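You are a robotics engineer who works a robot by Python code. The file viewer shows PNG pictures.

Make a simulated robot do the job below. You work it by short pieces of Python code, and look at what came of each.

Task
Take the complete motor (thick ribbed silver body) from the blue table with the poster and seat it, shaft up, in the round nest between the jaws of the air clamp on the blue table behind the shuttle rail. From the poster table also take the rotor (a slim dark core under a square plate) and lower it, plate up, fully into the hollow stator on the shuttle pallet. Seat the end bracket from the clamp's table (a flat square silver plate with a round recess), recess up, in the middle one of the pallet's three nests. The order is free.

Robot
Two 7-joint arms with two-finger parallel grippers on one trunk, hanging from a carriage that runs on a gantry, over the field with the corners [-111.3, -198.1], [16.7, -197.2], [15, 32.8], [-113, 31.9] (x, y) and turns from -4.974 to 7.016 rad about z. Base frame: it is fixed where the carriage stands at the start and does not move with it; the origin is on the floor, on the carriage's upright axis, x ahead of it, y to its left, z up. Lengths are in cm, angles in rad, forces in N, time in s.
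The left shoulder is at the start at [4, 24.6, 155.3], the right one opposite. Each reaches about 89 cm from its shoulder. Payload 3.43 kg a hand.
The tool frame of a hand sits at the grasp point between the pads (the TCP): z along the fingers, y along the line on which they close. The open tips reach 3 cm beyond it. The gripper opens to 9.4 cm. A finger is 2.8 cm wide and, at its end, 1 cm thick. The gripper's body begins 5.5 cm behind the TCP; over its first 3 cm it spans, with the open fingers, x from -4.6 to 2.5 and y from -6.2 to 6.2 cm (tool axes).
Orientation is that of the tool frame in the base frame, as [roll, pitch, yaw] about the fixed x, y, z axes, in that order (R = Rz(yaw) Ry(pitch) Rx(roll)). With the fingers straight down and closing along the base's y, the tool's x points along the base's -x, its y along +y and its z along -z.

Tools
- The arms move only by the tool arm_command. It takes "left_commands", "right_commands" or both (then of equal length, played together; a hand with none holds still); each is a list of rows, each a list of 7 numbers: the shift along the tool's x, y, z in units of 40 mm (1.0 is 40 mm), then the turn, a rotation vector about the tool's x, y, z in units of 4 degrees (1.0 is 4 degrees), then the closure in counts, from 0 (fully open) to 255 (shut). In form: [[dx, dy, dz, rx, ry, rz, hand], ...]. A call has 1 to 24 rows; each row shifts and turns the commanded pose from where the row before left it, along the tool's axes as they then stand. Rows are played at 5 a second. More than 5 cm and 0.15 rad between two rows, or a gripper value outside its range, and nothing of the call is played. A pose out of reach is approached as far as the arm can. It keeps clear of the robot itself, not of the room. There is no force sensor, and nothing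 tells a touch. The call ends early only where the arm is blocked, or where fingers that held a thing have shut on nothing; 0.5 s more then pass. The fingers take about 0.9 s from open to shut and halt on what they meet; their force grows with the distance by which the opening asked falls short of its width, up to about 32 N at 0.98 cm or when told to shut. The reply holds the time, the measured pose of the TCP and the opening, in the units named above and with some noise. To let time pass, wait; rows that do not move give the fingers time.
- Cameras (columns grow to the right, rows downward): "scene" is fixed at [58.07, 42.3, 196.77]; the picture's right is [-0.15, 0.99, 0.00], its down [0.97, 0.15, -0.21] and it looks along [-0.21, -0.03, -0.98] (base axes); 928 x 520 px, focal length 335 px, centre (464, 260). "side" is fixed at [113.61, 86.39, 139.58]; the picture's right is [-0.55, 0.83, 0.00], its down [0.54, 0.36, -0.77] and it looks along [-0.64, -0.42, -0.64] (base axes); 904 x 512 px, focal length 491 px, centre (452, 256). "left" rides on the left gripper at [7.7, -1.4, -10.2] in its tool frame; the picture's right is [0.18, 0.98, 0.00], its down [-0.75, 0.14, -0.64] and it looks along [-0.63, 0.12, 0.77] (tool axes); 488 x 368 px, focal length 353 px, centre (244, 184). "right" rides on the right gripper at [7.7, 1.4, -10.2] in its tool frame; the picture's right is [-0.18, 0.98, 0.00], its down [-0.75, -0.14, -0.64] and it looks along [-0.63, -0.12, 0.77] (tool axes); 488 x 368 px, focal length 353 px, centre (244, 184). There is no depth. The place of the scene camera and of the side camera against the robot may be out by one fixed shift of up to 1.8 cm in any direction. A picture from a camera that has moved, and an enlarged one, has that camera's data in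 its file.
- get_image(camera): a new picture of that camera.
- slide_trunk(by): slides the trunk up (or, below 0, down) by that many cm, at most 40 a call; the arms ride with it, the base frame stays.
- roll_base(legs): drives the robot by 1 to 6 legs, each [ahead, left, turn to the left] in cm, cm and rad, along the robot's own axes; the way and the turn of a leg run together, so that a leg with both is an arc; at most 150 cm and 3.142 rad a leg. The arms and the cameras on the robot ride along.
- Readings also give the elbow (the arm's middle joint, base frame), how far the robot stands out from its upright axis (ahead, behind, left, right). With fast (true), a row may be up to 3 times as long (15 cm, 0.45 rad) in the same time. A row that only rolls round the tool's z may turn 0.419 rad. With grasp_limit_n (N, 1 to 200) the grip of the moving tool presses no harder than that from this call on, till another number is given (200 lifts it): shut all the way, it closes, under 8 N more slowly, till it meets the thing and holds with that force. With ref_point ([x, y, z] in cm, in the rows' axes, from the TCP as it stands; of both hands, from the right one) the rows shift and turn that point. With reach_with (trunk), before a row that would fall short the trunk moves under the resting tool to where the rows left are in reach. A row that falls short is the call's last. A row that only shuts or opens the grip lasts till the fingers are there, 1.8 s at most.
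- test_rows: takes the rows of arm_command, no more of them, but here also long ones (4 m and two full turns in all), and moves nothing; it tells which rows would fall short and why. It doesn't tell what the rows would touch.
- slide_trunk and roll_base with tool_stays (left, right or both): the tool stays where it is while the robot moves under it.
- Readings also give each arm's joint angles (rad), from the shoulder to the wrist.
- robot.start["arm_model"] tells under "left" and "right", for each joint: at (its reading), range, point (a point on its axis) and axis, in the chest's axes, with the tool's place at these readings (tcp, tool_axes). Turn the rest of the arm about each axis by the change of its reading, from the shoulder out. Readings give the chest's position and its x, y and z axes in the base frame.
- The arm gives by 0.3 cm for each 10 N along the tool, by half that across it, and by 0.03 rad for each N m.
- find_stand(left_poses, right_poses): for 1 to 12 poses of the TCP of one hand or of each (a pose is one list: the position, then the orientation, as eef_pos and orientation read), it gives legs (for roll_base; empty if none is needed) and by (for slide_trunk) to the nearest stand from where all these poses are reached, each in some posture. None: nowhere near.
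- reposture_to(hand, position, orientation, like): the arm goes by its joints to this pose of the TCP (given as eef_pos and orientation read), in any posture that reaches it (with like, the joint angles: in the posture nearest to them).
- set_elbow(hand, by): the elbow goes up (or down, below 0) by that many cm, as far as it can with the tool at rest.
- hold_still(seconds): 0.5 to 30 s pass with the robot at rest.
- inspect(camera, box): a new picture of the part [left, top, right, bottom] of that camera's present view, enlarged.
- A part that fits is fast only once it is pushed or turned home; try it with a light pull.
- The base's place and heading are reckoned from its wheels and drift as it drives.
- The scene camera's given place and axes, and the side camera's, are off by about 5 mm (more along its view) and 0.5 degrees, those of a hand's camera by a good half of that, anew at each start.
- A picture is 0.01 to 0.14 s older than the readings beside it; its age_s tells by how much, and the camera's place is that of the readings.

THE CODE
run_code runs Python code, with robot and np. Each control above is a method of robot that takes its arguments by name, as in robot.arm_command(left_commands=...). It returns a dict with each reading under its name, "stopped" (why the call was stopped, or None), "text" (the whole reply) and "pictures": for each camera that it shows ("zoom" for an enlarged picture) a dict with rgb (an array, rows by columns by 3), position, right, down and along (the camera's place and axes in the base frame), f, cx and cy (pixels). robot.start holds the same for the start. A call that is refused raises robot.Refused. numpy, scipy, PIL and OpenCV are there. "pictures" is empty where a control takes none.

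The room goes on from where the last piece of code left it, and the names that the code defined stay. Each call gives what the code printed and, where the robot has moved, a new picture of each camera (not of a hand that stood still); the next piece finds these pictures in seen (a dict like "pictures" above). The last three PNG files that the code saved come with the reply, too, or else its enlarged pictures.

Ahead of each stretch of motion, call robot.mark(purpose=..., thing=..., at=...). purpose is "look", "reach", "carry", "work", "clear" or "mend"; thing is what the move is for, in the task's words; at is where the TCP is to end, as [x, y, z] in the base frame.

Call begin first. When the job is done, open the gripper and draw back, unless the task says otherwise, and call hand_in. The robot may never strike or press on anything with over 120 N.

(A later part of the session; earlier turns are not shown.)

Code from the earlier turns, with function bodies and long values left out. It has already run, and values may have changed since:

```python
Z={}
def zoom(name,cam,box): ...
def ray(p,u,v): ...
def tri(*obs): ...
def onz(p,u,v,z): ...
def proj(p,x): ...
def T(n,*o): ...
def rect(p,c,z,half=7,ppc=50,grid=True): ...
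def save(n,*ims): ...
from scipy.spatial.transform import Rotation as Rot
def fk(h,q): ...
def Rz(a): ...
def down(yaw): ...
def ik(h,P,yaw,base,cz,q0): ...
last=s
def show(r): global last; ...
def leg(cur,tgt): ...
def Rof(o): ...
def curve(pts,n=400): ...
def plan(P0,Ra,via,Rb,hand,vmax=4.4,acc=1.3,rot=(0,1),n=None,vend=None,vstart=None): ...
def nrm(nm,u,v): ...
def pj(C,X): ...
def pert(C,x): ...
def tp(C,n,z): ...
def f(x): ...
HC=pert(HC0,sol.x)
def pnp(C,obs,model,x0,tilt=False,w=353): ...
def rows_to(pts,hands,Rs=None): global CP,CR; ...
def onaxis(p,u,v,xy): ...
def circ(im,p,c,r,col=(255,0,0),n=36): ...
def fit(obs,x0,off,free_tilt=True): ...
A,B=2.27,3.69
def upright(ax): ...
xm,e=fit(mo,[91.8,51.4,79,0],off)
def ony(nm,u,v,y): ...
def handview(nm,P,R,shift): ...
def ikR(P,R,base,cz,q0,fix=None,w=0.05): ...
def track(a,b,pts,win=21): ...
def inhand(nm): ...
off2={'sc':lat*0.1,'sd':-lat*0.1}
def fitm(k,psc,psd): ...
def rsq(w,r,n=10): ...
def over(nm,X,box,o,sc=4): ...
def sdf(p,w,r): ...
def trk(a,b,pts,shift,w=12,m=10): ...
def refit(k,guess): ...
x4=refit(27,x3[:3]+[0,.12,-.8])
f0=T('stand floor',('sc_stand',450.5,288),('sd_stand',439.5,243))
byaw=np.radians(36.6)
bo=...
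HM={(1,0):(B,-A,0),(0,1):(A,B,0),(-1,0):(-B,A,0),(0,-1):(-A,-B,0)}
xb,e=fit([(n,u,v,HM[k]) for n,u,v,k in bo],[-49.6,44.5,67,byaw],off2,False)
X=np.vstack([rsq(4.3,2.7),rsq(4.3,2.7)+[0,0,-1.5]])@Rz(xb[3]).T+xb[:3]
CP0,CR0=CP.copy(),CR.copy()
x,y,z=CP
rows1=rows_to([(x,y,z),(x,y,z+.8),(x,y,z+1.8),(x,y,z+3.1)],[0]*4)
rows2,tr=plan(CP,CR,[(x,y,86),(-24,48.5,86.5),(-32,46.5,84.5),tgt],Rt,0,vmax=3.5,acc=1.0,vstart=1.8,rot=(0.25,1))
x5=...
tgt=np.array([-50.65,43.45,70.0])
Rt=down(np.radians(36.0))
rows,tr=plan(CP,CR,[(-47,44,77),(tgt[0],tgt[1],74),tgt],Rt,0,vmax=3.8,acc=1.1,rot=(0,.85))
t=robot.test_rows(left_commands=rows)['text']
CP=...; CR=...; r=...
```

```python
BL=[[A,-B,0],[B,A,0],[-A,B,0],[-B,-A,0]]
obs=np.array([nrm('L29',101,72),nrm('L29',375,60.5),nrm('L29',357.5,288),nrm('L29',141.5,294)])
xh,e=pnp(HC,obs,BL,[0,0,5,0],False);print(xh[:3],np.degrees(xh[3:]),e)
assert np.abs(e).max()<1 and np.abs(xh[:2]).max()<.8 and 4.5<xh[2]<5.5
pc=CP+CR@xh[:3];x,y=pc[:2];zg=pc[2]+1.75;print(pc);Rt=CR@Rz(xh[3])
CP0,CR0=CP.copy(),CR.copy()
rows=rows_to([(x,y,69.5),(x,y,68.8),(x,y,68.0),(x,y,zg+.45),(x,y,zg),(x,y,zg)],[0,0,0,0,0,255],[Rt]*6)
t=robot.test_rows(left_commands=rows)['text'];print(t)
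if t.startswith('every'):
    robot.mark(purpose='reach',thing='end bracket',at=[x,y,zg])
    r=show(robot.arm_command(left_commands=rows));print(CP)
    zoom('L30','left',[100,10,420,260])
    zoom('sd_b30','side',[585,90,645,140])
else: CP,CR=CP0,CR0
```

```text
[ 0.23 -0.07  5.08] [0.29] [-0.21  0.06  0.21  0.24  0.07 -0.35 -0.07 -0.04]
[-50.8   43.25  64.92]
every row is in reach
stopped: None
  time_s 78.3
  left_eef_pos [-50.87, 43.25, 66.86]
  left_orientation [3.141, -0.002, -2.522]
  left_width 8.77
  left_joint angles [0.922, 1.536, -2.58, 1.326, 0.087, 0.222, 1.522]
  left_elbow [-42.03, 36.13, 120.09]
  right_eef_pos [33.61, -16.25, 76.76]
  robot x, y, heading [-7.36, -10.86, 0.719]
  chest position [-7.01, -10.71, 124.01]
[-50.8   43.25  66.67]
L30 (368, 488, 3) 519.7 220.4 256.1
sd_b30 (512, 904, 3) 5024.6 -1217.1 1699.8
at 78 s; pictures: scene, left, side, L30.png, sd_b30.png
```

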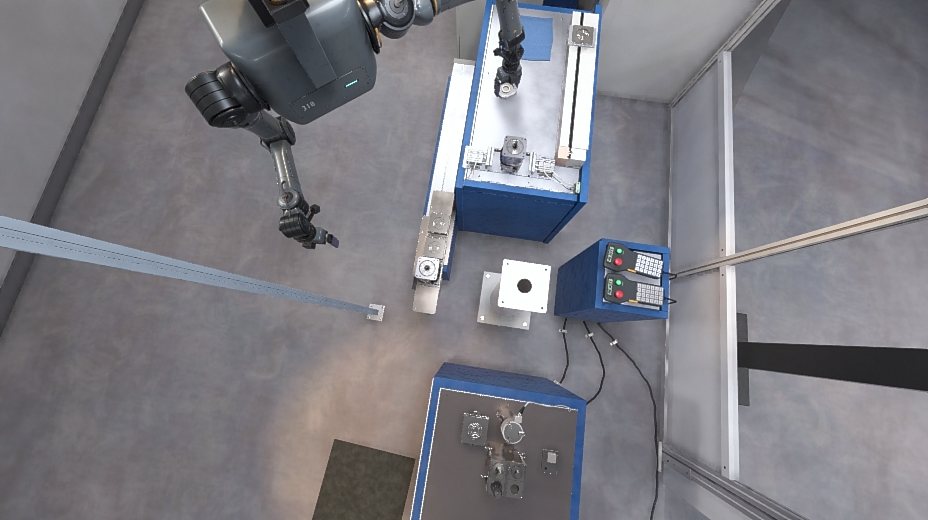

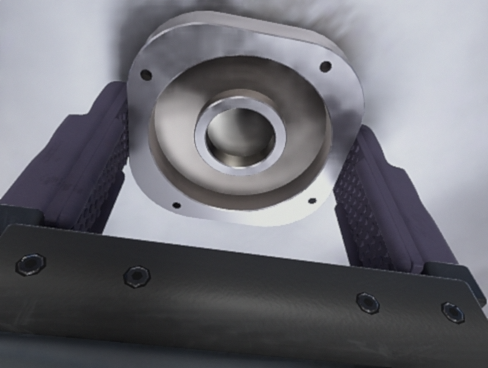

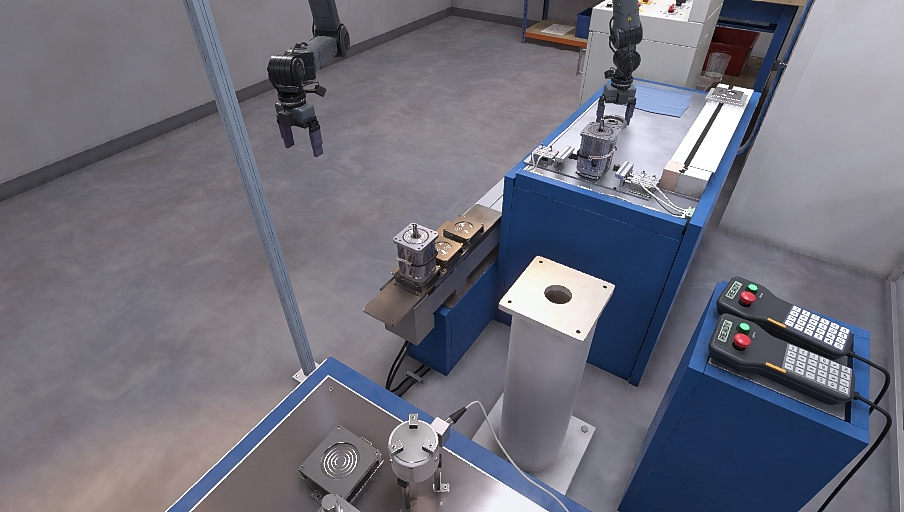

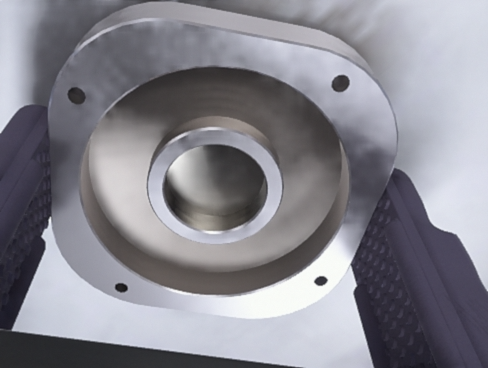

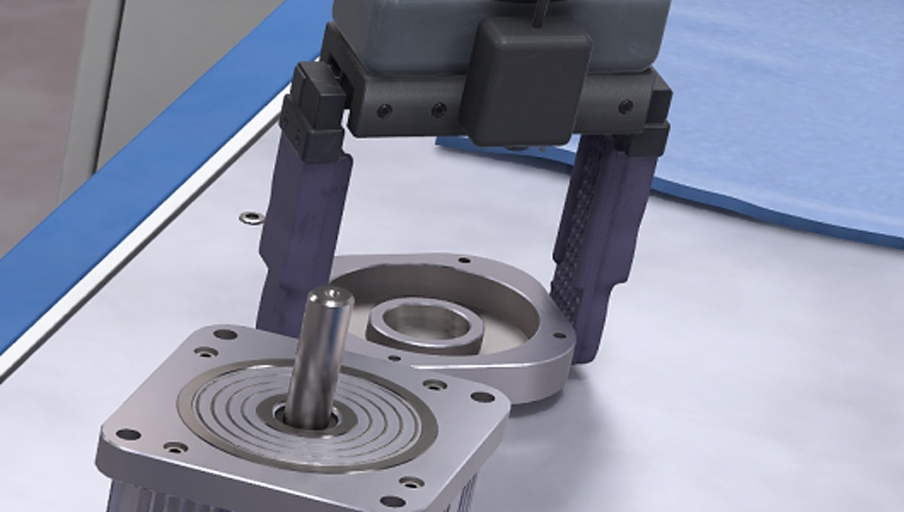

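```python
obs=np.array([nrm('L30',76.5,95.5),nrm('L30',340.5,83.5),nrm('L30',321,281),nrm('L30',121.5,287.5)])
xh,e=pnp(HC,obs,BL,[0,0,2,0],True);print(xh[:3],np.degrees(xh[3:]),e)
tgt=np.array([22.8,22.45,65.0]);Rt=down(0.010);x,y,z=CP
cands={'side':[(x,y,z+4),(x+2,y-.5,75.5),(-30,35,77.5),(-10,34,77.5),(12,26,74),tgt],
'over':[(x,y,z+4),(x+3,y,76),(-30,44,88),(-8,43,88),(14,28,76),tgt]}
PLN={}
for k,v in cands.items():
    rows,tr=plan(CP,CR,v,Rt,255,vmax=4.8,acc=1.3,rot=(.08,.85));PLN[k]=rows
    print(k,len(rows),robot.test_rows(left_commands=rows[:24])['text']);print(tr)
    q=np.array(last['left_joint angles']);R=CR
    for row,P in zip(rows,tr):
        R=R@Rot.from_rotvec(np.radians(np.array(row[3:6])*4)).as_matrix();q,e,el=ikR(P,R,(-7.1,-10.7,.72),124,q);print('  ',q,round(e,1),el)
```

```text
[0.11 0.01 1.79] [-0.26 -0.22 -0.28] [ 0.03  0.07  0.   -0.05  0.02  0.03 -0.06 -0.05]
side 21 every row is in reach
[[-50.77  43.25  67.94]
 [-50.51  43.18  70.48]
 [-49.13  42.78  73.93]
 [-45.06  41.19  75.6 ]
 [-40.76  39.44  76.34]
 [-36.39  37.73  76.79]
 [-31.9   36.35  77.13]
 [-27.31  35.33  77.36]
 [-22.65  34.69  77.48]
 [-17.95  34.36  77.48]
 [-13.28  33.79  77.31]
 [ -8.67  32.88  76.97]
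 [ -4.14  31.69  76.48]
 [  0.3   30.25  75.86]
 [  4.65  28.68  74.97]
 [  8.88  27.18  73.55]
 [ 12.96  25.76  71.67]
 [ 16.86  24.43  69.39]
 [ 19.89  23.41  67.29]
 [ 21.84  22.77  65.78]
 [ 22.8   22.45  65.  ]]
   [ 0.95  1.6  -2.53  1.37  0.    0.22  1.45] 0.0 [-43.41  35.32 121.54]
   [ 0.95  1.73 -2.38  1.46 -0.15  0.2   1.33] 0.0 [-45.51  33.33 123.93]
   [ 0.92  1.86 -2.21  1.59 -0.31  0.15  1.25] 0.0 [-47.36  30.91 126.84]
   [ 0.91  1.92 -2.1   1.76 -0.4   0.04  1.23] 0.0 [-48.07  29.67 128.33]
   [ 0.91  1.94 -2.05  1.9  -0.46 -0.07  1.26] 0.0 [-48.19  29.4  128.71]
   [ 0.92  1.92 -2.01  2.01 -0.51 -0.18  1.29] 0.0 [-47.95  29.83 128.4 ]
   [ 0.94  1.88 -1.97  2.1  -0.57 -0.27  1.35] 0.0 [-47.26  30.95 127.43]
   [ 0.96  1.8  -1.93  2.17 -0.65 -0.36  1.43] 0.0 [-45.96  32.74 125.84]
   [ 0.99  1.69 -1.89  2.2  -0.75 -0.42  1.53] 0.0 [-43.85  35.03 123.78]
   [ 1.03  1.56 -1.85  2.2  -0.86 -0.45  1.63] 0.0 [-40.84  37.48 121.54]
   [ 1.06  1.42 -1.83  2.18 -0.95 -0.47  1.73] 0.0 [-37.01  39.73 119.34]
   [ 1.09  1.27 -1.81  2.15 -1.03 -0.48  1.81] 0.0 [-32.57  41.48 117.31]
   [ 1.11  1.11 -1.79  2.09 -1.09 -0.48  1.88] 0.0 [-27.79  42.53 115.49]
   [ 1.12  0.96 -1.78  2.02 -1.13 -0.47  1.93] 0.0 [-22.92  42.83 113.88]
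   [ 1.12  0.82 -1.77  1.92 -1.16 -0.46  1.96] 0.0 [-18.16  42.37 112.42]
   [ 1.12  0.67 -1.77  1.8  -1.17 -0.45  1.95] 0.0 [-13.71  41.18 110.99]
   [ 1.1   0.54 -1.77  1.65 -1.15 -0.43  1.92] 0.0 [ -9.64  39.35 109.58]
   [ 1.08  0.4  -1.77  1.47 -1.12 -0.41  1.88] 0.0 [ -5.94  36.89 108.14]
   [ 1.06  0.29 -1.78  1.3  -1.08 -0.38  1.83] 0.0 [ -3.12  34.39 107.01]
   [ 1.04  0.21 -1.79  1.17 -1.06 -0.35  1.79] 0.0 [ -1.3   32.39 106.27]
   [ 1.03  0.16 -1.8   1.1  -1.04 -0.33  1.77] 0.0 [ -0.4   31.26 105.9 ]
over 23 every row is in reach
[[-50.76  43.25  67.94]
 [-50.39  43.25  70.47]
 [-48.87  43.26  73.97]
 [-45.47  43.36  77.23]
 [-41.69  43.51  80.07]
 [-37.79  43.67  82.72]
 [-33.63  43.77  84.94]
 [-29.2   43.78  86.58]
 [-24.59  43.7   87.59]
 [-19.89  43.54  87.99]
 [-15.2   43.12  87.82]
 [-10.64  42.11  87.13]
 [ -6.31  40.59  86.  ]
 [ -2.26  38.68  84.52]
 [  1.53  36.47  82.78]
 [  5.09  34.08  80.8 ]
 [  8.54  31.75  78.56]
 [ 11.87  29.53  76.06]
 [ 15.07  27.42  73.31]
 [ 18.14  25.43  70.32]
 [ 20.52  23.9   67.73]
 [ 22.05  22.92  65.92]
 [ 22.8   22.45  65.  ]]
   [ 0.95  1.61 -2.53  1.37 -0.    0.22  1.45] 0.0 [-43.41  35.32 121.55]
   [ 0.96  1.72 -2.38  1.46 -0.15  0.2   1.33] 0.0 [-45.5   33.34 123.93]
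   [ 0.93  1.85 -2.2   1.58 -0.32  0.16  1.25] 0.0 [-47.29  31.02 126.72]
   [ 0.91  1.94 -2.03  1.72 -0.48  0.09  1.22] 0.0 [-48.2   29.36 128.81]
   [ 0.91  1.99 -1.9   1.85 -0.61  0.03  1.24] 0.0 [-48.59  28.41 130.06]
   [ 0.92  2.01 -1.77  1.95 -0.73 -0.02  1.28] 0.0 [-48.69  28.03 130.68]
   [ 0.93  2.   -1.66  2.04 -0.85 -0.05  1.35] 0.0 [-48.47  28.42 130.56]
   [ 0.95  1.95 -1.56  2.1  -0.97 -0.08  1.42] 0.0 [-47.8   29.71 129.66]
   [ 0.98  1.87 -1.48  2.14 -1.08 -0.11  1.51] 0.0 [-46.5   31.81 128.07]
   [ 1.01  1.75 -1.42  2.15 -1.18 -0.14  1.59] 0.0 [-44.38  34.43 125.96]
   [ 1.04  1.61 -1.39  2.14 -1.26 -0.17  1.66] 0.0 [-41.46  37.11 123.63]
   [ 1.06  1.47 -1.38  2.12 -1.32 -0.21  1.73] 0.0 [-37.92  39.45 121.34]
   [ 1.07  1.33 -1.39  2.09 -1.36 -0.25  1.79] 0.0 [-33.99  41.23 119.12]
   [ 1.07  1.19 -1.41  2.05 -1.38 -0.3   1.83] 0.0 [-29.84  42.35 116.98]
   [ 1.07  1.05 -1.43  2.   -1.39 -0.35  1.87] 0.0 [-25.64  42.8  114.91]
   [ 1.06  0.91 -1.46  1.93 -1.39 -0.39  1.89] 0.0 [-21.5   42.6  112.92]
   [ 1.04  0.78 -1.49  1.83 -1.37 -0.43  1.89] 0.0 [-17.49  41.77 111.02]
   [ 1.03  0.65 -1.51  1.71 -1.34 -0.46  1.87] 0.0 [-13.72  40.38 109.23]
   [ 1.01  0.53 -1.54  1.57 -1.29 -0.48  1.83] 0.0 [-10.21  38.47 107.56]
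   [ 0.98  0.4  -1.57  1.41 -1.23 -0.49  1.78] 0.0 [ -6.94  36.04 106.01]
   [ 0.96  0.3  -1.59  1.26 -1.17 -0.48  1.73] 0.0 [ -4.39  33.64 104.87]
   [ 0.95  0.22 -1.61  1.14 -1.13 -0.47  1.68] 0.0 [ -2.72  31.77 104.18]
   [ 0.94  0.18 -1.62  1.08 -1.1  -0.46  1.66] 0.0 [ -1.89  30.74 103.85]
at 78 s; pictures: scene, side
```

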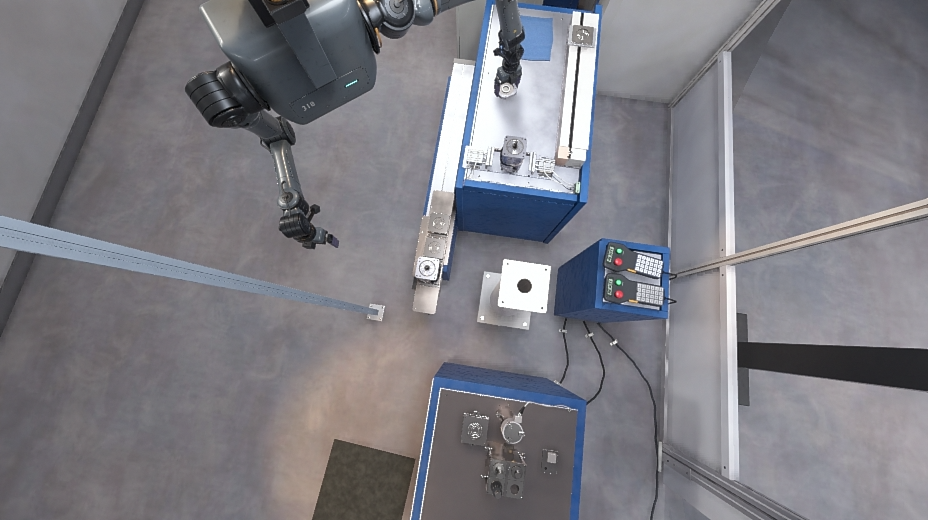

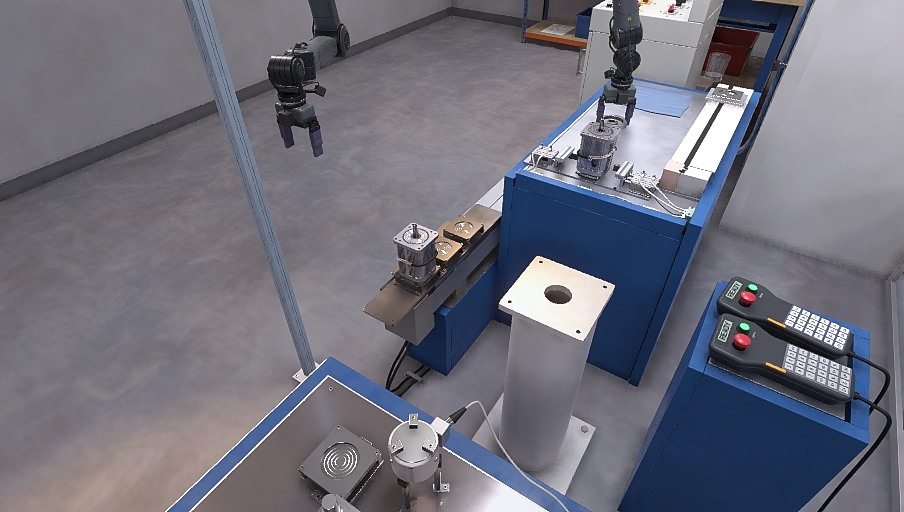

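```python
rows,tr=plan(CP,CR,cands['side'],Rt,255,vmax=4.4,acc=1.0,rot=(.08,.85))
t=robot.test_rows(left_commands=rows)['text'];print(len(rows),t)
zoom('sc_nest2','scene',[420,230,454,258]);zoom('sd_nest2','side',[428,228,468,266])
if t.startswith('every'):
    robot.mark(purpose='carry',thing='end bracket',at=[22.8,22.45,52.6])
    r=show(robot.arm_command(left_commands=rows));CP,CR=tgt,Rt
    zoom('L31','left',[100,10,420,260])
    zoom('sd_b31','side',[420,185,470,225])
    zoom('sc_b31','scene',[416,222,452,252])
```

```text
23 every row is in reach
sc_nest2 (520, 928, 3) 5354.8 896.0 516.0
sd_nest2 (512, 904, 3) 6611.3 505.9 377.3
stopped: None
  time_s 83.4
  left_eef_pos [22.84, 22.65, 64.95]
  left_orientation [-3.14, -0.004, -3.133]
  left_width 8.77
  left_joint angles [0.976, 0.175, -1.689, 1.082, -1.082, -0.407, 1.7]
  left_elbow [-1.5, 30.79, 104.5]
  right_eef_pos [33.62, -16.26, 76.76]
  robot x, y, heading [-7.36, -10.86, 0.719]
  chest position [-7.01, -10.7, 123.95]
L31 (368, 488, 3) 519.7 220.4 256.1
sd_b31 (512, 904, 3) 6280.7 541.6 908.8
sc_b31 (520, 928, 3) 5354.8 944.0 628.0
at 83 s; pictures: scene, left, side, L31.png, sd_b31.png, sc_b31.png
```

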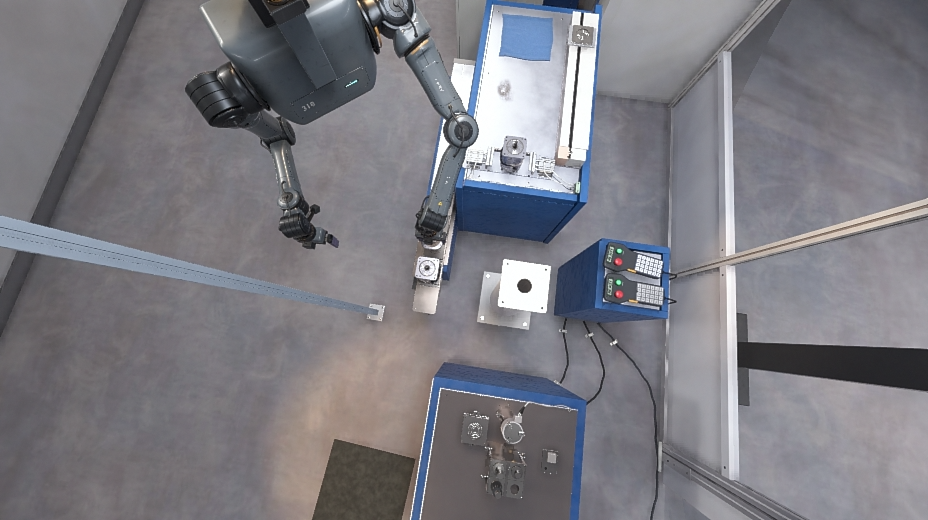

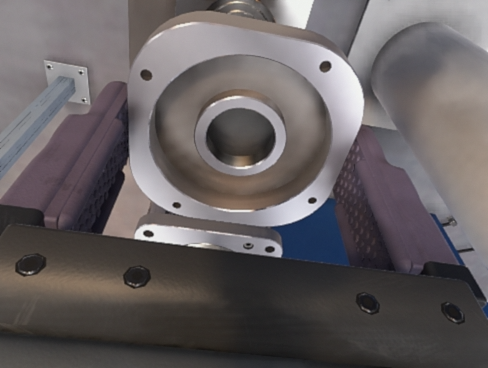

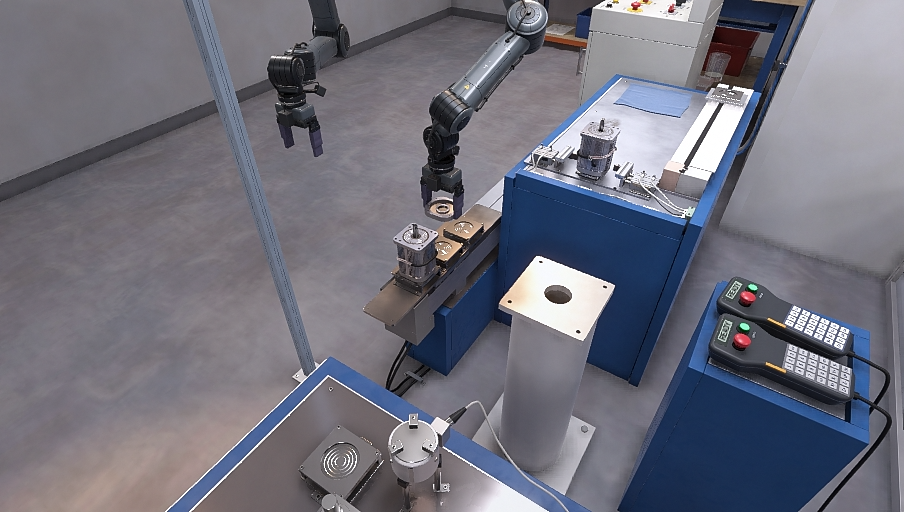

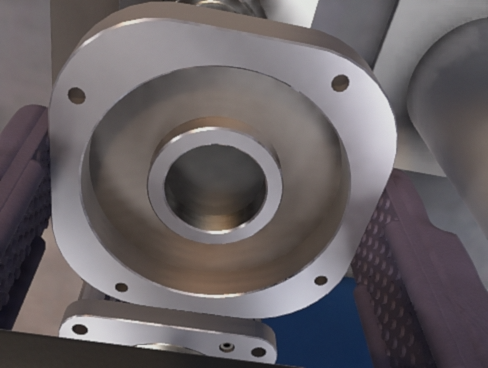

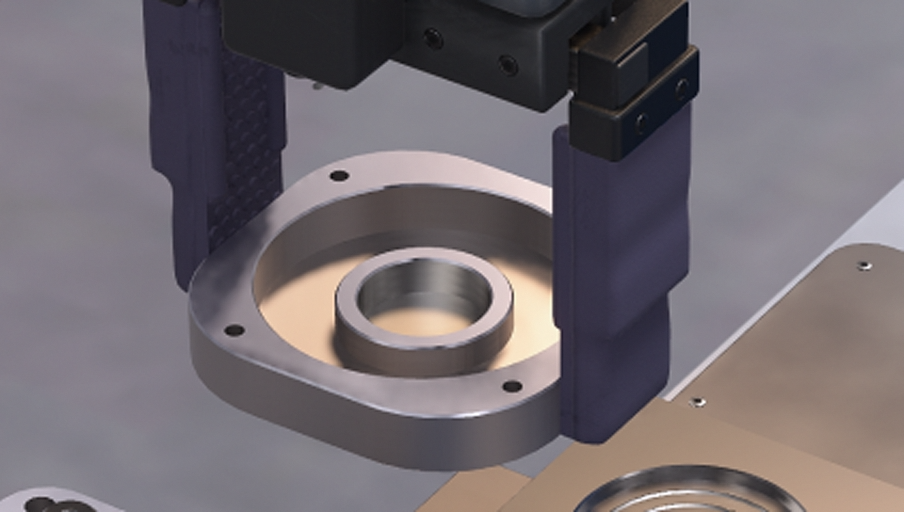

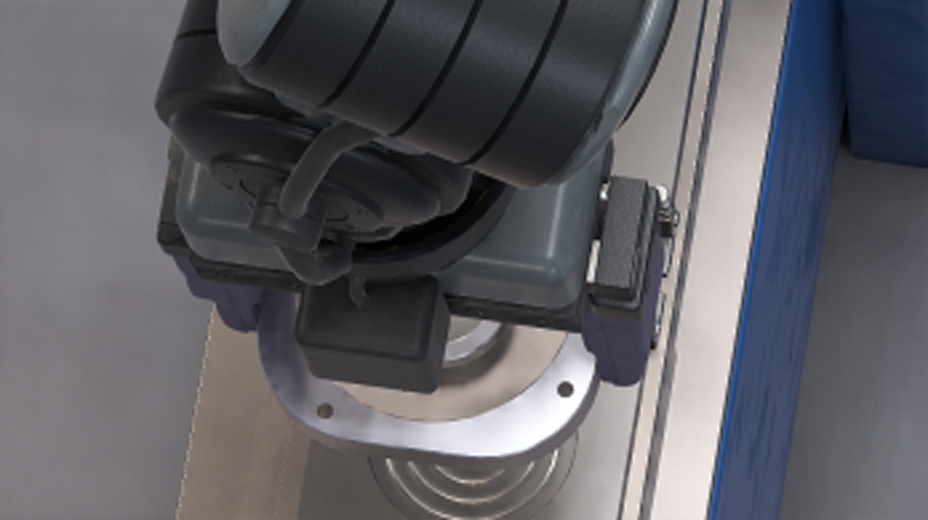

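```python
o1,d1=ray(Z['sc_nest'],460,261);o2,d2=ray(Z['sd_nest'],464,232);lat=np.cross(d1,d2);lat/=np.linalg.norm(lat);lat*=np.sign(lat[1]);off3={'sc':lat*0.11,'sd':-lat*0.11}
bo=[('sc_b31',325,410.5,(B,-A,0)),('sc_b31',565.5,388.5,(A,B,0)),('sd_b31',234.5,330.5,(B,-A,0)),('sd_b31',512,386,(A,B,0)),('sd_b31',339.5,175.5,(-A,-B,0))]
xb,e=fit(bo,[24,23.4,64,0],off3);print('bracket',xb[:3],np.degrees(xb[3:]),e)
MN=np.array([23.94,23.44,50.42])
save('a',rect('sc_nest2',(MN+off3['sc'])[:2],50.72+off3['sc'][2],5,70),rect('sd_nest2',(MN+off3['sd'])[:2],50.72+off3['sd'][2],5,70))
dz=MN[2]+2.0+1.8-xb[2];print(dz)
assert np.abs(xb[:2]-MN[:2]).max()<1 and -12<dz<-9
robot.mark(purpose='carry',thing='end bracket',at=[22.8,22.45,52.6])
r=show(robot.slide_trunk(by=float(dz)));CP=CP+[0,0,dz]
zoom('sd_b32','side',[424,224,470,264])
zoom('sc_b32','scene',[418,232,454,260])
```

```text
bracket [23.46 23.64 64.7 ] [0.94 0.07 0.28] [-0.43  0.42 -0.68  0.18  0.61 -0.09  0.52  0.    0.07 -0.    0.    0.  ]
-10.48149628824818
stopped: None
  time_s 85.2
  left_eef_pos [22.85, 22.71, 54.67]
  left_orientation [-3.14, -0.002, -3.133]
  left_width 8.77
  left_joint angles [0.976, 0.178, -1.686, 1.086, -1.086, -0.41, 1.7]
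  left_elbow [-1.17, 31.18, 94.05]
  right_eef_pos [33.56, -16.24, 66.36]
  robot x, y, heading [-7.36, -10.86, 0.719]
  chest position [-7.05, -10.86, 113.5]
sd_b32 (512, 904, 3) 6280.7 516.0 409.6
sc_b32 (520, 928, 3) 5354.8 912.0 484.0
at 85 s; pictures: scene, right, left, side, a.png, sd_b32.png, sc_b32.png
```

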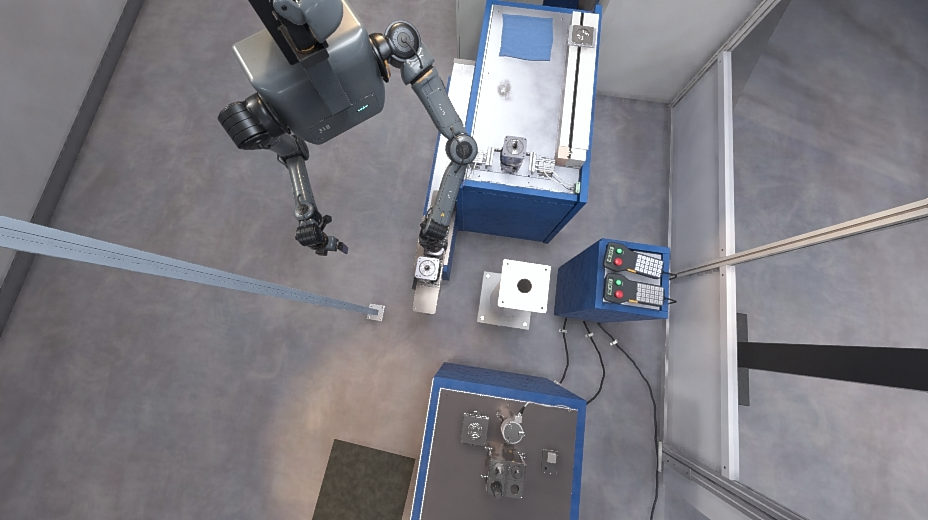

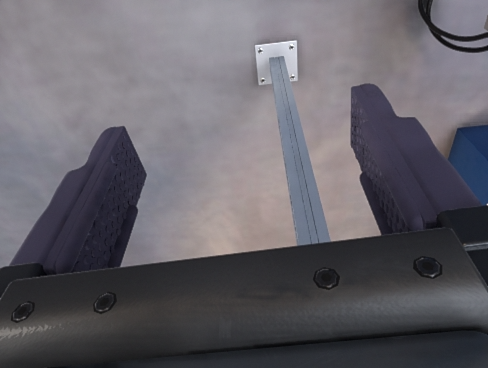

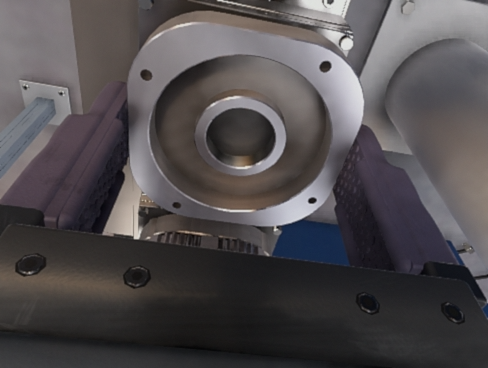

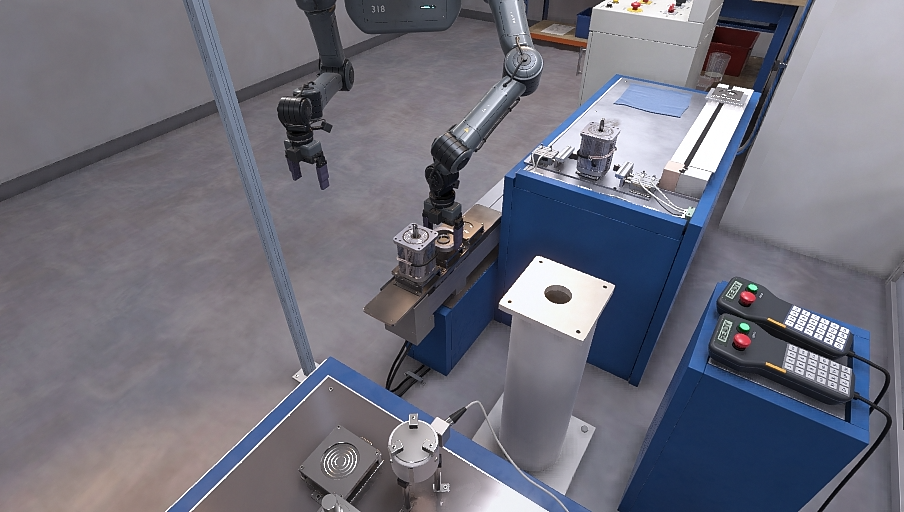

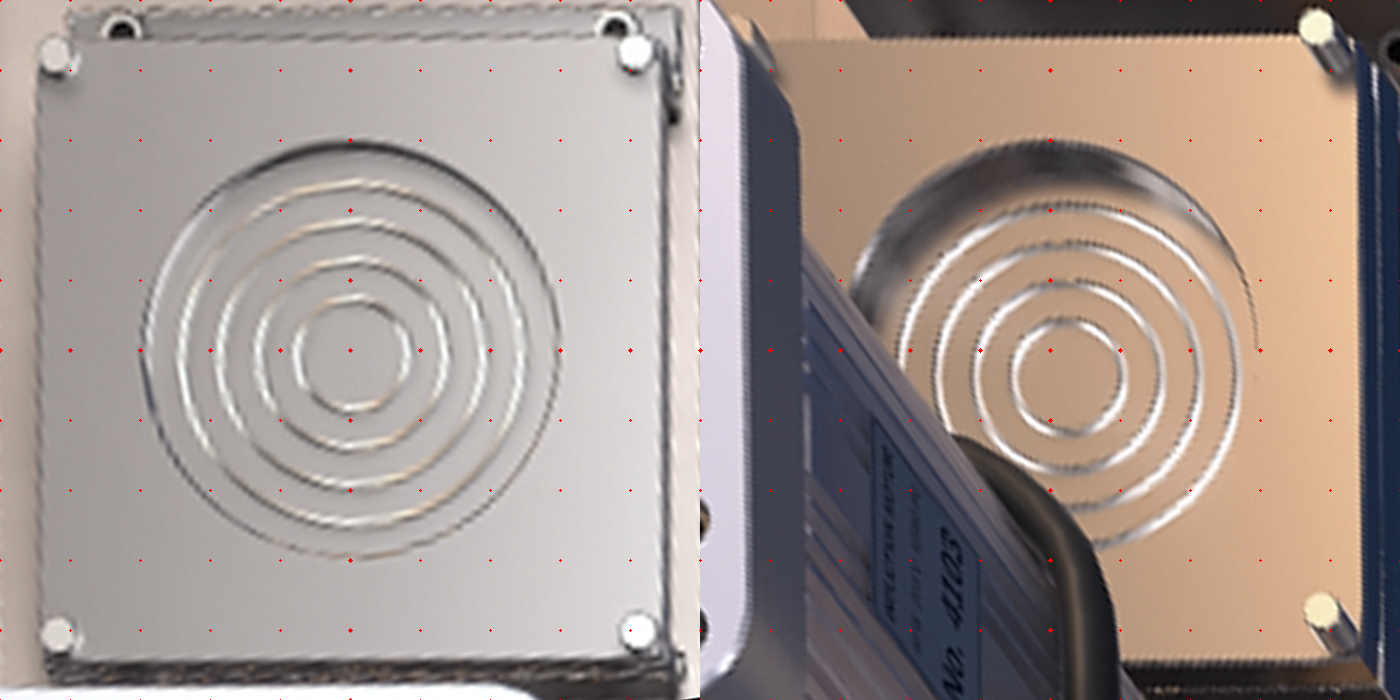

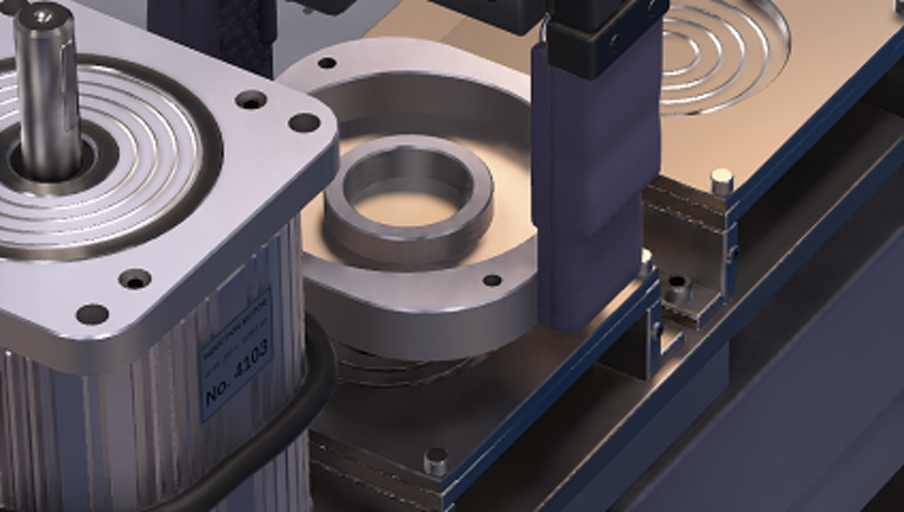

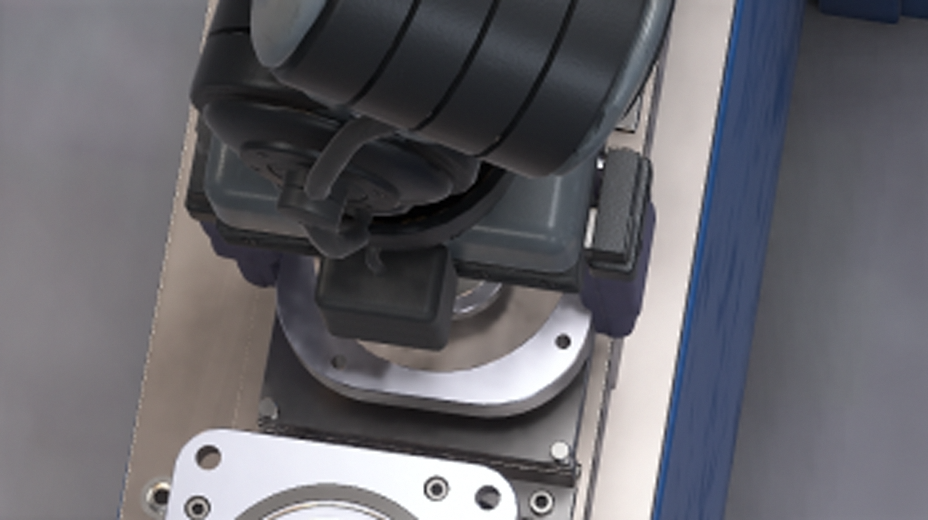

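```python
bo=[('sc_b32',338.5,361.5,(B,-A,0)),('sc_b32',563.5,341,(A,B,0)),('sd_b32',492,280.5,(A,B,0)),('sd_b32',327.5,63,(-A,-B,0))]
xb,e=fit(bo,[24,23.4,54,0],off3,False);print('bracket',xb[:3],np.degrees(xb[3:]),e)
d=np.r_[MN[:2]+[0.01,0]-xb[:2],MN[2]+2.0+0.7-xb[2]];print(d)
assert np.abs(d[:2]).max()<.8 and np.abs(e).max()<1.5
tgt=CP+d;Rt=Rz(np.radians(0.5)-xb[3])@CR
rows,tr=plan(CP,CR,[CP+d*[.85,.85,.3],tgt],Rt,255,n=4,vmax=3,acc=1)
robot.mark(purpose='carry',thing='end bracket',at=[float(tgt[0]),float(tgt[1]),float(tgt[2]-.7)])
r=show(robot.arm_command(left_commands=rows));CP,CR=tgt,Rt;print(CP)
zoom('sd_b33','side',[424,224,470,264])
zoom('sc_b33','scene',[418,232,454,260])
```

```text
bracket [23.47 23.76 54.36] [ 0.84 -0.    0.  ] [ 0.19  0.11 -0.62  0.14  0.34 -0.14  0.12  0.09 -0.    0.  ]
[ 0.48 -0.32 -1.24]
stopped: None
  time_s 86.4
  left_eef_pos [23.35, 22.25, 53.23]
  left_orientation [-3.14, -0.004, -3.133]
  left_width 8.77
  left_joint angles [0.958, 0.14, -1.696, 1.012, -1.056, -0.396, 1.667]
  left_elbow [-0.63, 29.78, 93.71]
  right_eef_pos [33.53, -16.27, 66.32]
  robot x, y, heading [-7.36, -10.86, 0.719]
  chest position [-7.06, -10.88, 113.5]
[23.28 22.13 53.28]
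sd_b33 (512, 904, 3) 6280.7 516.0 409.6
sc_b33 (520, 928, 3) 5354.8 912.0 484.0
at 86 s; pictures: scene, left, side, sd_b33.png, sc_b33.png
```

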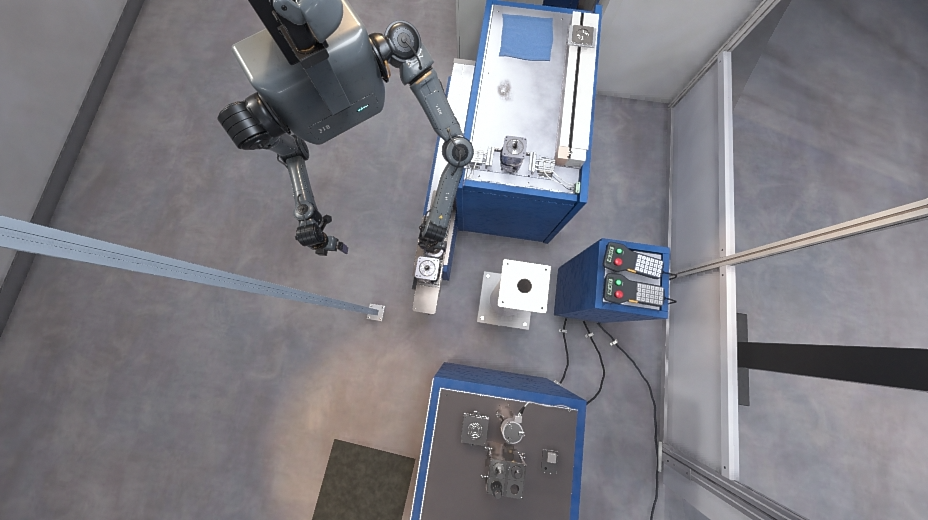

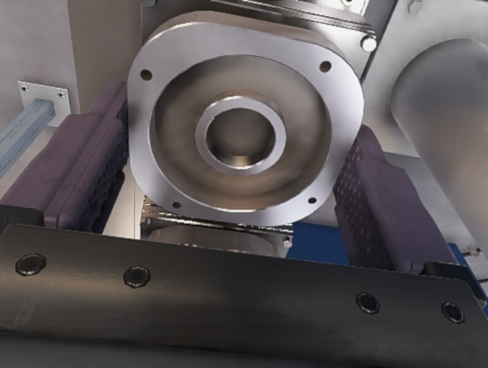

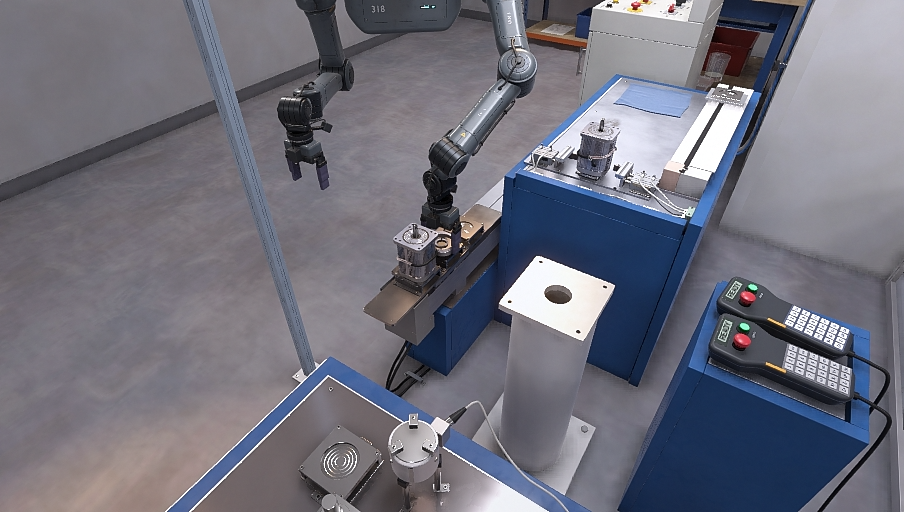

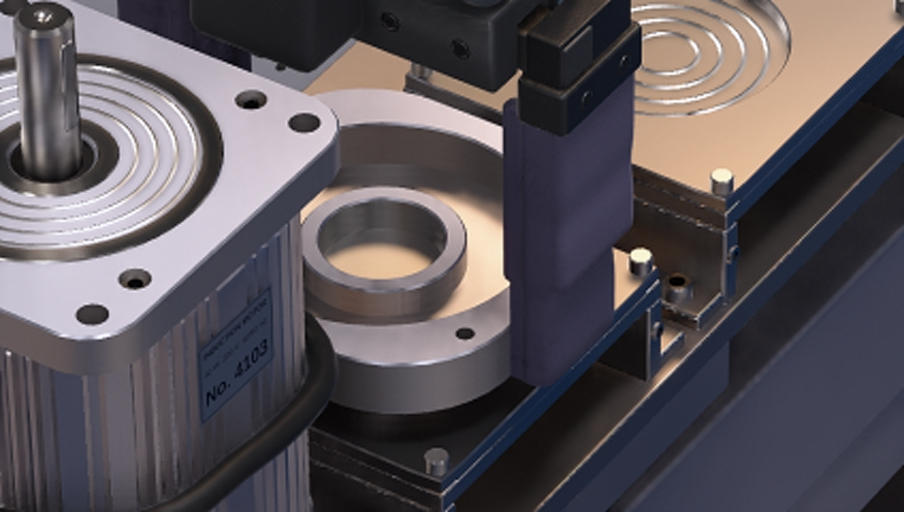

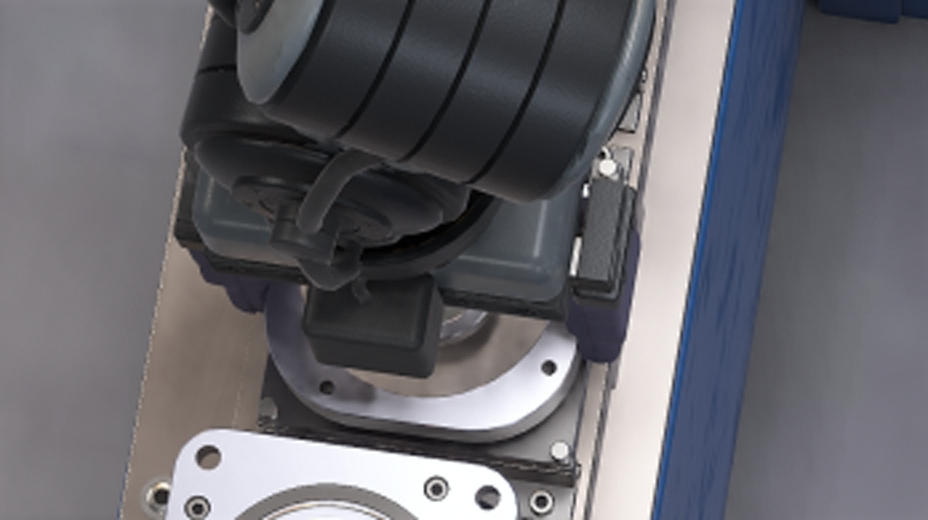

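```python
zb=onaxis('sd_b32',409,186,(xb[:3]+off3['sd'])[:2])[2]-xb[2]-off3['sd'][2];print('boss',zb)
bo=[('sc_b33',327,387,(B,-A,0)),('sc_b33',549.5,367,(A,B,0)),('sd_b33',465,333.5,(A,B,0)),('sd_b33',382.5,238.5,(0,0,zb))]
xb,e=fit(bo,[24,23.4,54,0],off3,False);print('bracket',xb[:3],np.degrees(xb[3:]),e)
d=np.r_[MN[:2]-xb[:2],MN[2]+2.0-0.25-xb[2]];print(d)
assert np.abs(d[:2]).max()<.3 and np.abs(e).max()<1.5 and -1.2<d[2]<-.5
P0=CP.copy()
rows=rows_to([P0+d*[1,1,k] for k in (.12,.35,.6,.82,1)],[255]*5)
robot.mark(purpose='carry',thing='end bracket',at=list(map(float,CP+[0,0,.25])))
r=show(robot.arm_command(left_commands=rows));print(CP)
zoom('sd_b34','side',[424,224,470,264])
zoom('sc_b34','scene',[418,232,454,260])
```

```text
boss -0.4614574960302523
bracket [23.94 23.37 53.02] [ 0.78 -0.   -0.  ] [-0.04  0.16 -0.48  0.11  0.35  0.03  0.21 -0.07 -0.   -0.  ]
[-0.    0.07 -0.85]
stopped: None
  time_s 87.8
  left_eef_pos [23.36, 22.21, 52.53]
  left_orientation [-3.14, -0.002, 3.14]
  left_width 8.77
  left_joint angles [0.949, 0.129, -1.703, 0.981, -1.035, -0.389, 1.639]
  left_elbow [-0.37, 29.37, 93.44]
  right_eef_pos [33.54, -16.25, 66.31]
  robot x, y, heading [-7.36, -10.86, 0.719]
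  chest position [-7.06, -10.87, 113.5]
[23.28 22.21 52.43]
sd_b34 (512, 904, 3) 6280.7 516.0 409.6
sc_b34 (520, 928, 3) 5354.8 912.0 484.0
at 88 s; pictures: scene, left, side, sd_b34.png, sc_b34.png
```

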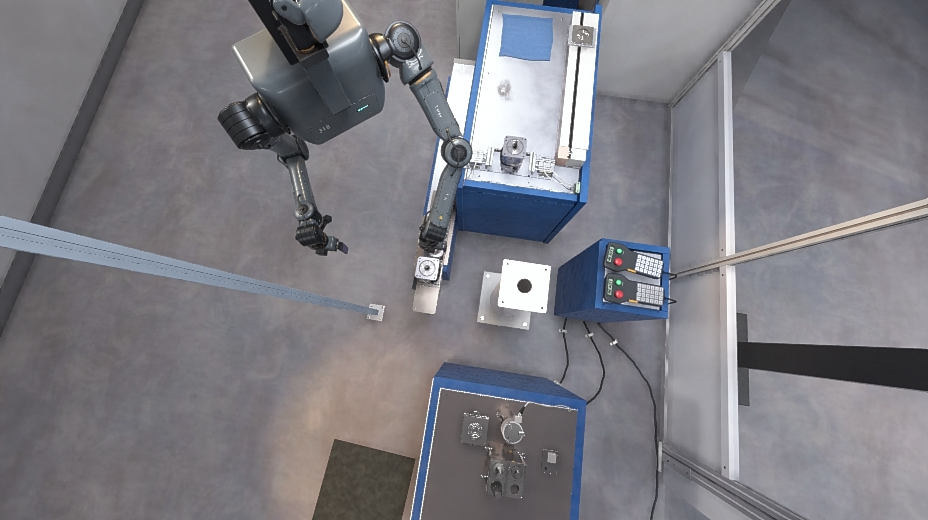

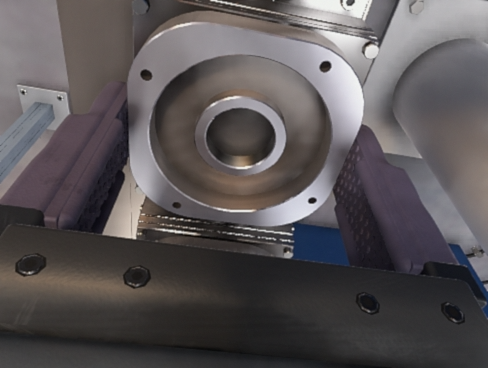

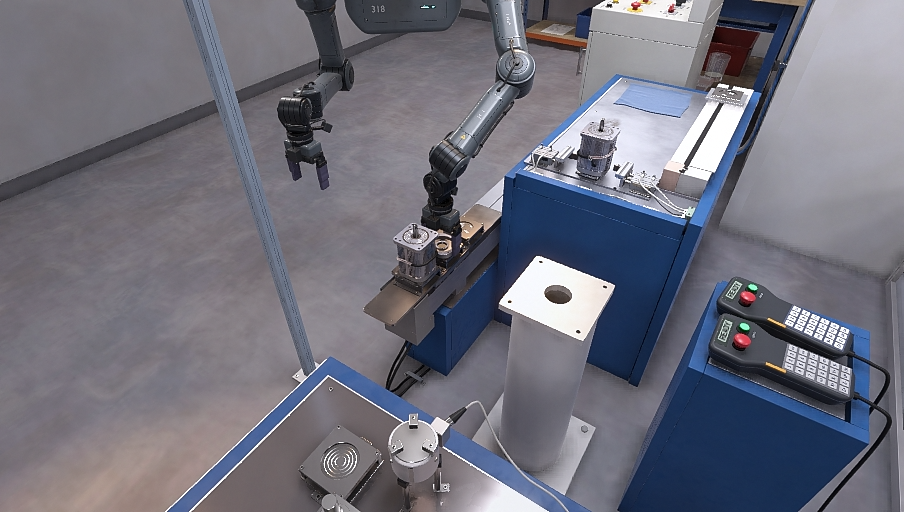

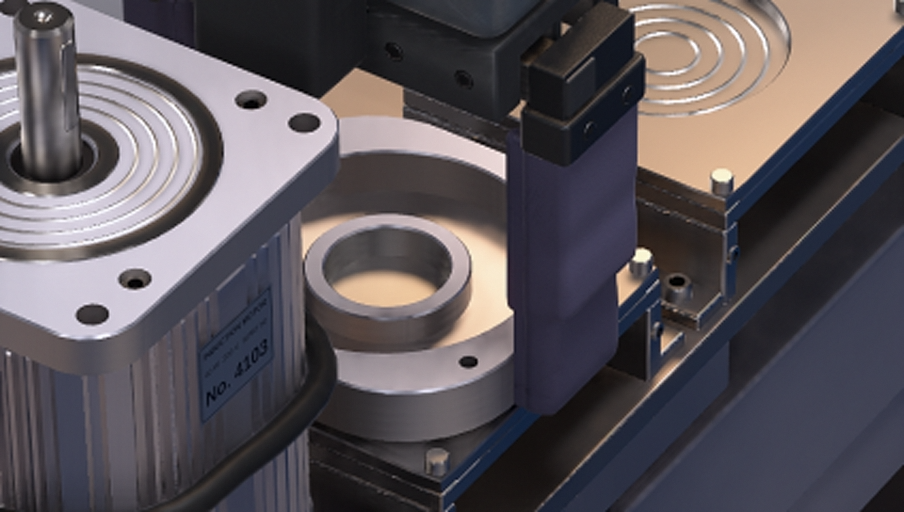

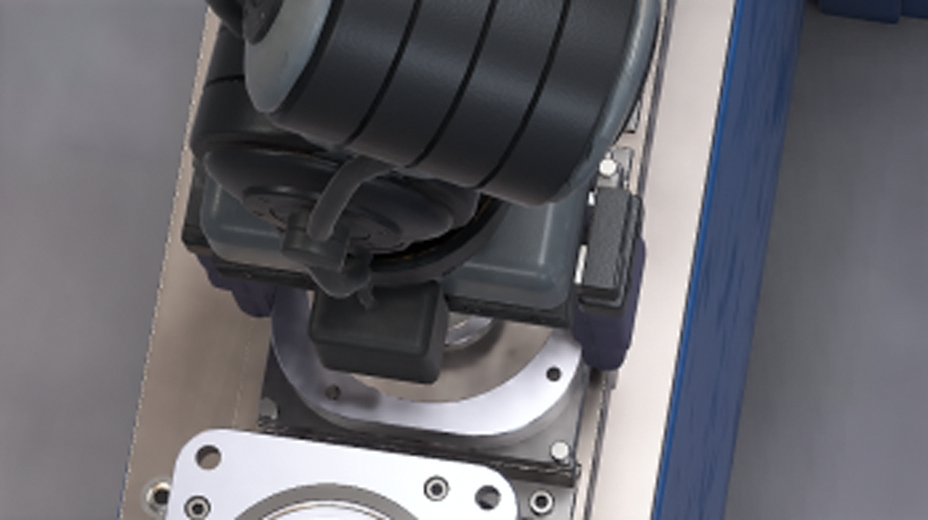

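```python
bo=[('sc_b34',333,393.5,(B,-A,0)),('sc_b34',553.5,374,(A,B,0)),('sd_b34',468.5,361.5,(A,B,0)),('sd_b34',387,265.5,(0,0,zb))]
xb,e=fit(bo,[24,23.4,54,0],off3,False);print('bracket',xb[:3],np.degrees(xb[3:]),e)
assert xb[2]<52.45 and np.abs(xb[:2]-MN[:2]).max()<.15
CP0,CR0=CP.copy(),CR.copy();x,y,z=CP
rows1=rows_to([(x,y,z)],[0])
tgt=np.array([17,19,77.])
rows2,tr=plan(CP,CR,[(x,y,z+8),(x-1,y-.5,z+15),tgt],CR,0,vmax=4,acc=1.0)
t=robot.test_rows(left_commands=rows1+rows2)['text'];print(t)
if t.startswith('every'):
    robot.mark(purpose='clear',thing='end bracket',at=list(map(float,tgt)))
    r=show(robot.arm_command(left_commands=rows1+rows2));CP=tgt
    zoom('sd_m35','side',[562,108,632,183]);zoom('sc_m35','scene',[488,124,538,176]);refit(35,x5[:3])
    zoom('sd_f','side',[385,215,475,292]);zoom('sc_f','scene',[408,230,458,286]);zoom('sd_b35','side',[424,224,470,264])
else: CP,CR=CP0,CR0
```

```text
bracket [23.94 23.46 52.28] [ 0.58 -0.    0.  ] [-0.14 -0.03 -0.03  0.11  0.2  -0.06 -0.04  0.06 -0.    0.  ]
every row is in reach
stopped: None
  time_s 90.7
  left_eef_pos [17.07, 19.24, 77.18]
  left_orientation [-3.14, -0.001, 3.14]
  left_width 9.4
  left_joint angles [1.593, 0.349, -1.913, 1.955, -1.251, -0.103, 2.438]
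  left_elbow [-1.21, 38.74, 113.18]
  right_eef_pos [33.52, -16.25, 66.32]
  robot x, y, heading [-7.36, -10.86, 0.719]
  chest position [-7.06, -10.87, 113.46]
sd_m35 (512, 904, 3) 3349.7 -537.9 1010.3
sc_m35 (520, 928, 3) 3346.8 -26.0 1360.0
motor [-14.08  50.96  79.01] [0.61 0.59 0.07] [-0.06 -0.13 -0.54  0.15  0.66  0.34  0.09  0.05  0.44 -0.5   0.78 -0.37 -0.33  0.02 -0.12  0.35  0.48  0.01  0.19  0.11 -1.09 -0.37 -0.58  0.13
  0.    0.  ]
sd_f (512, 904, 3) 3262.7 598.3 272.6
sc_f (520, 928, 3) 3107.7 751.9 278.6
sd_b35 (512, 904, 3) 6280.7 516.0 409.6
at 91 s; pictures: scene, left, side, sd_f.png, sc_f.png, sd_b35.png
```

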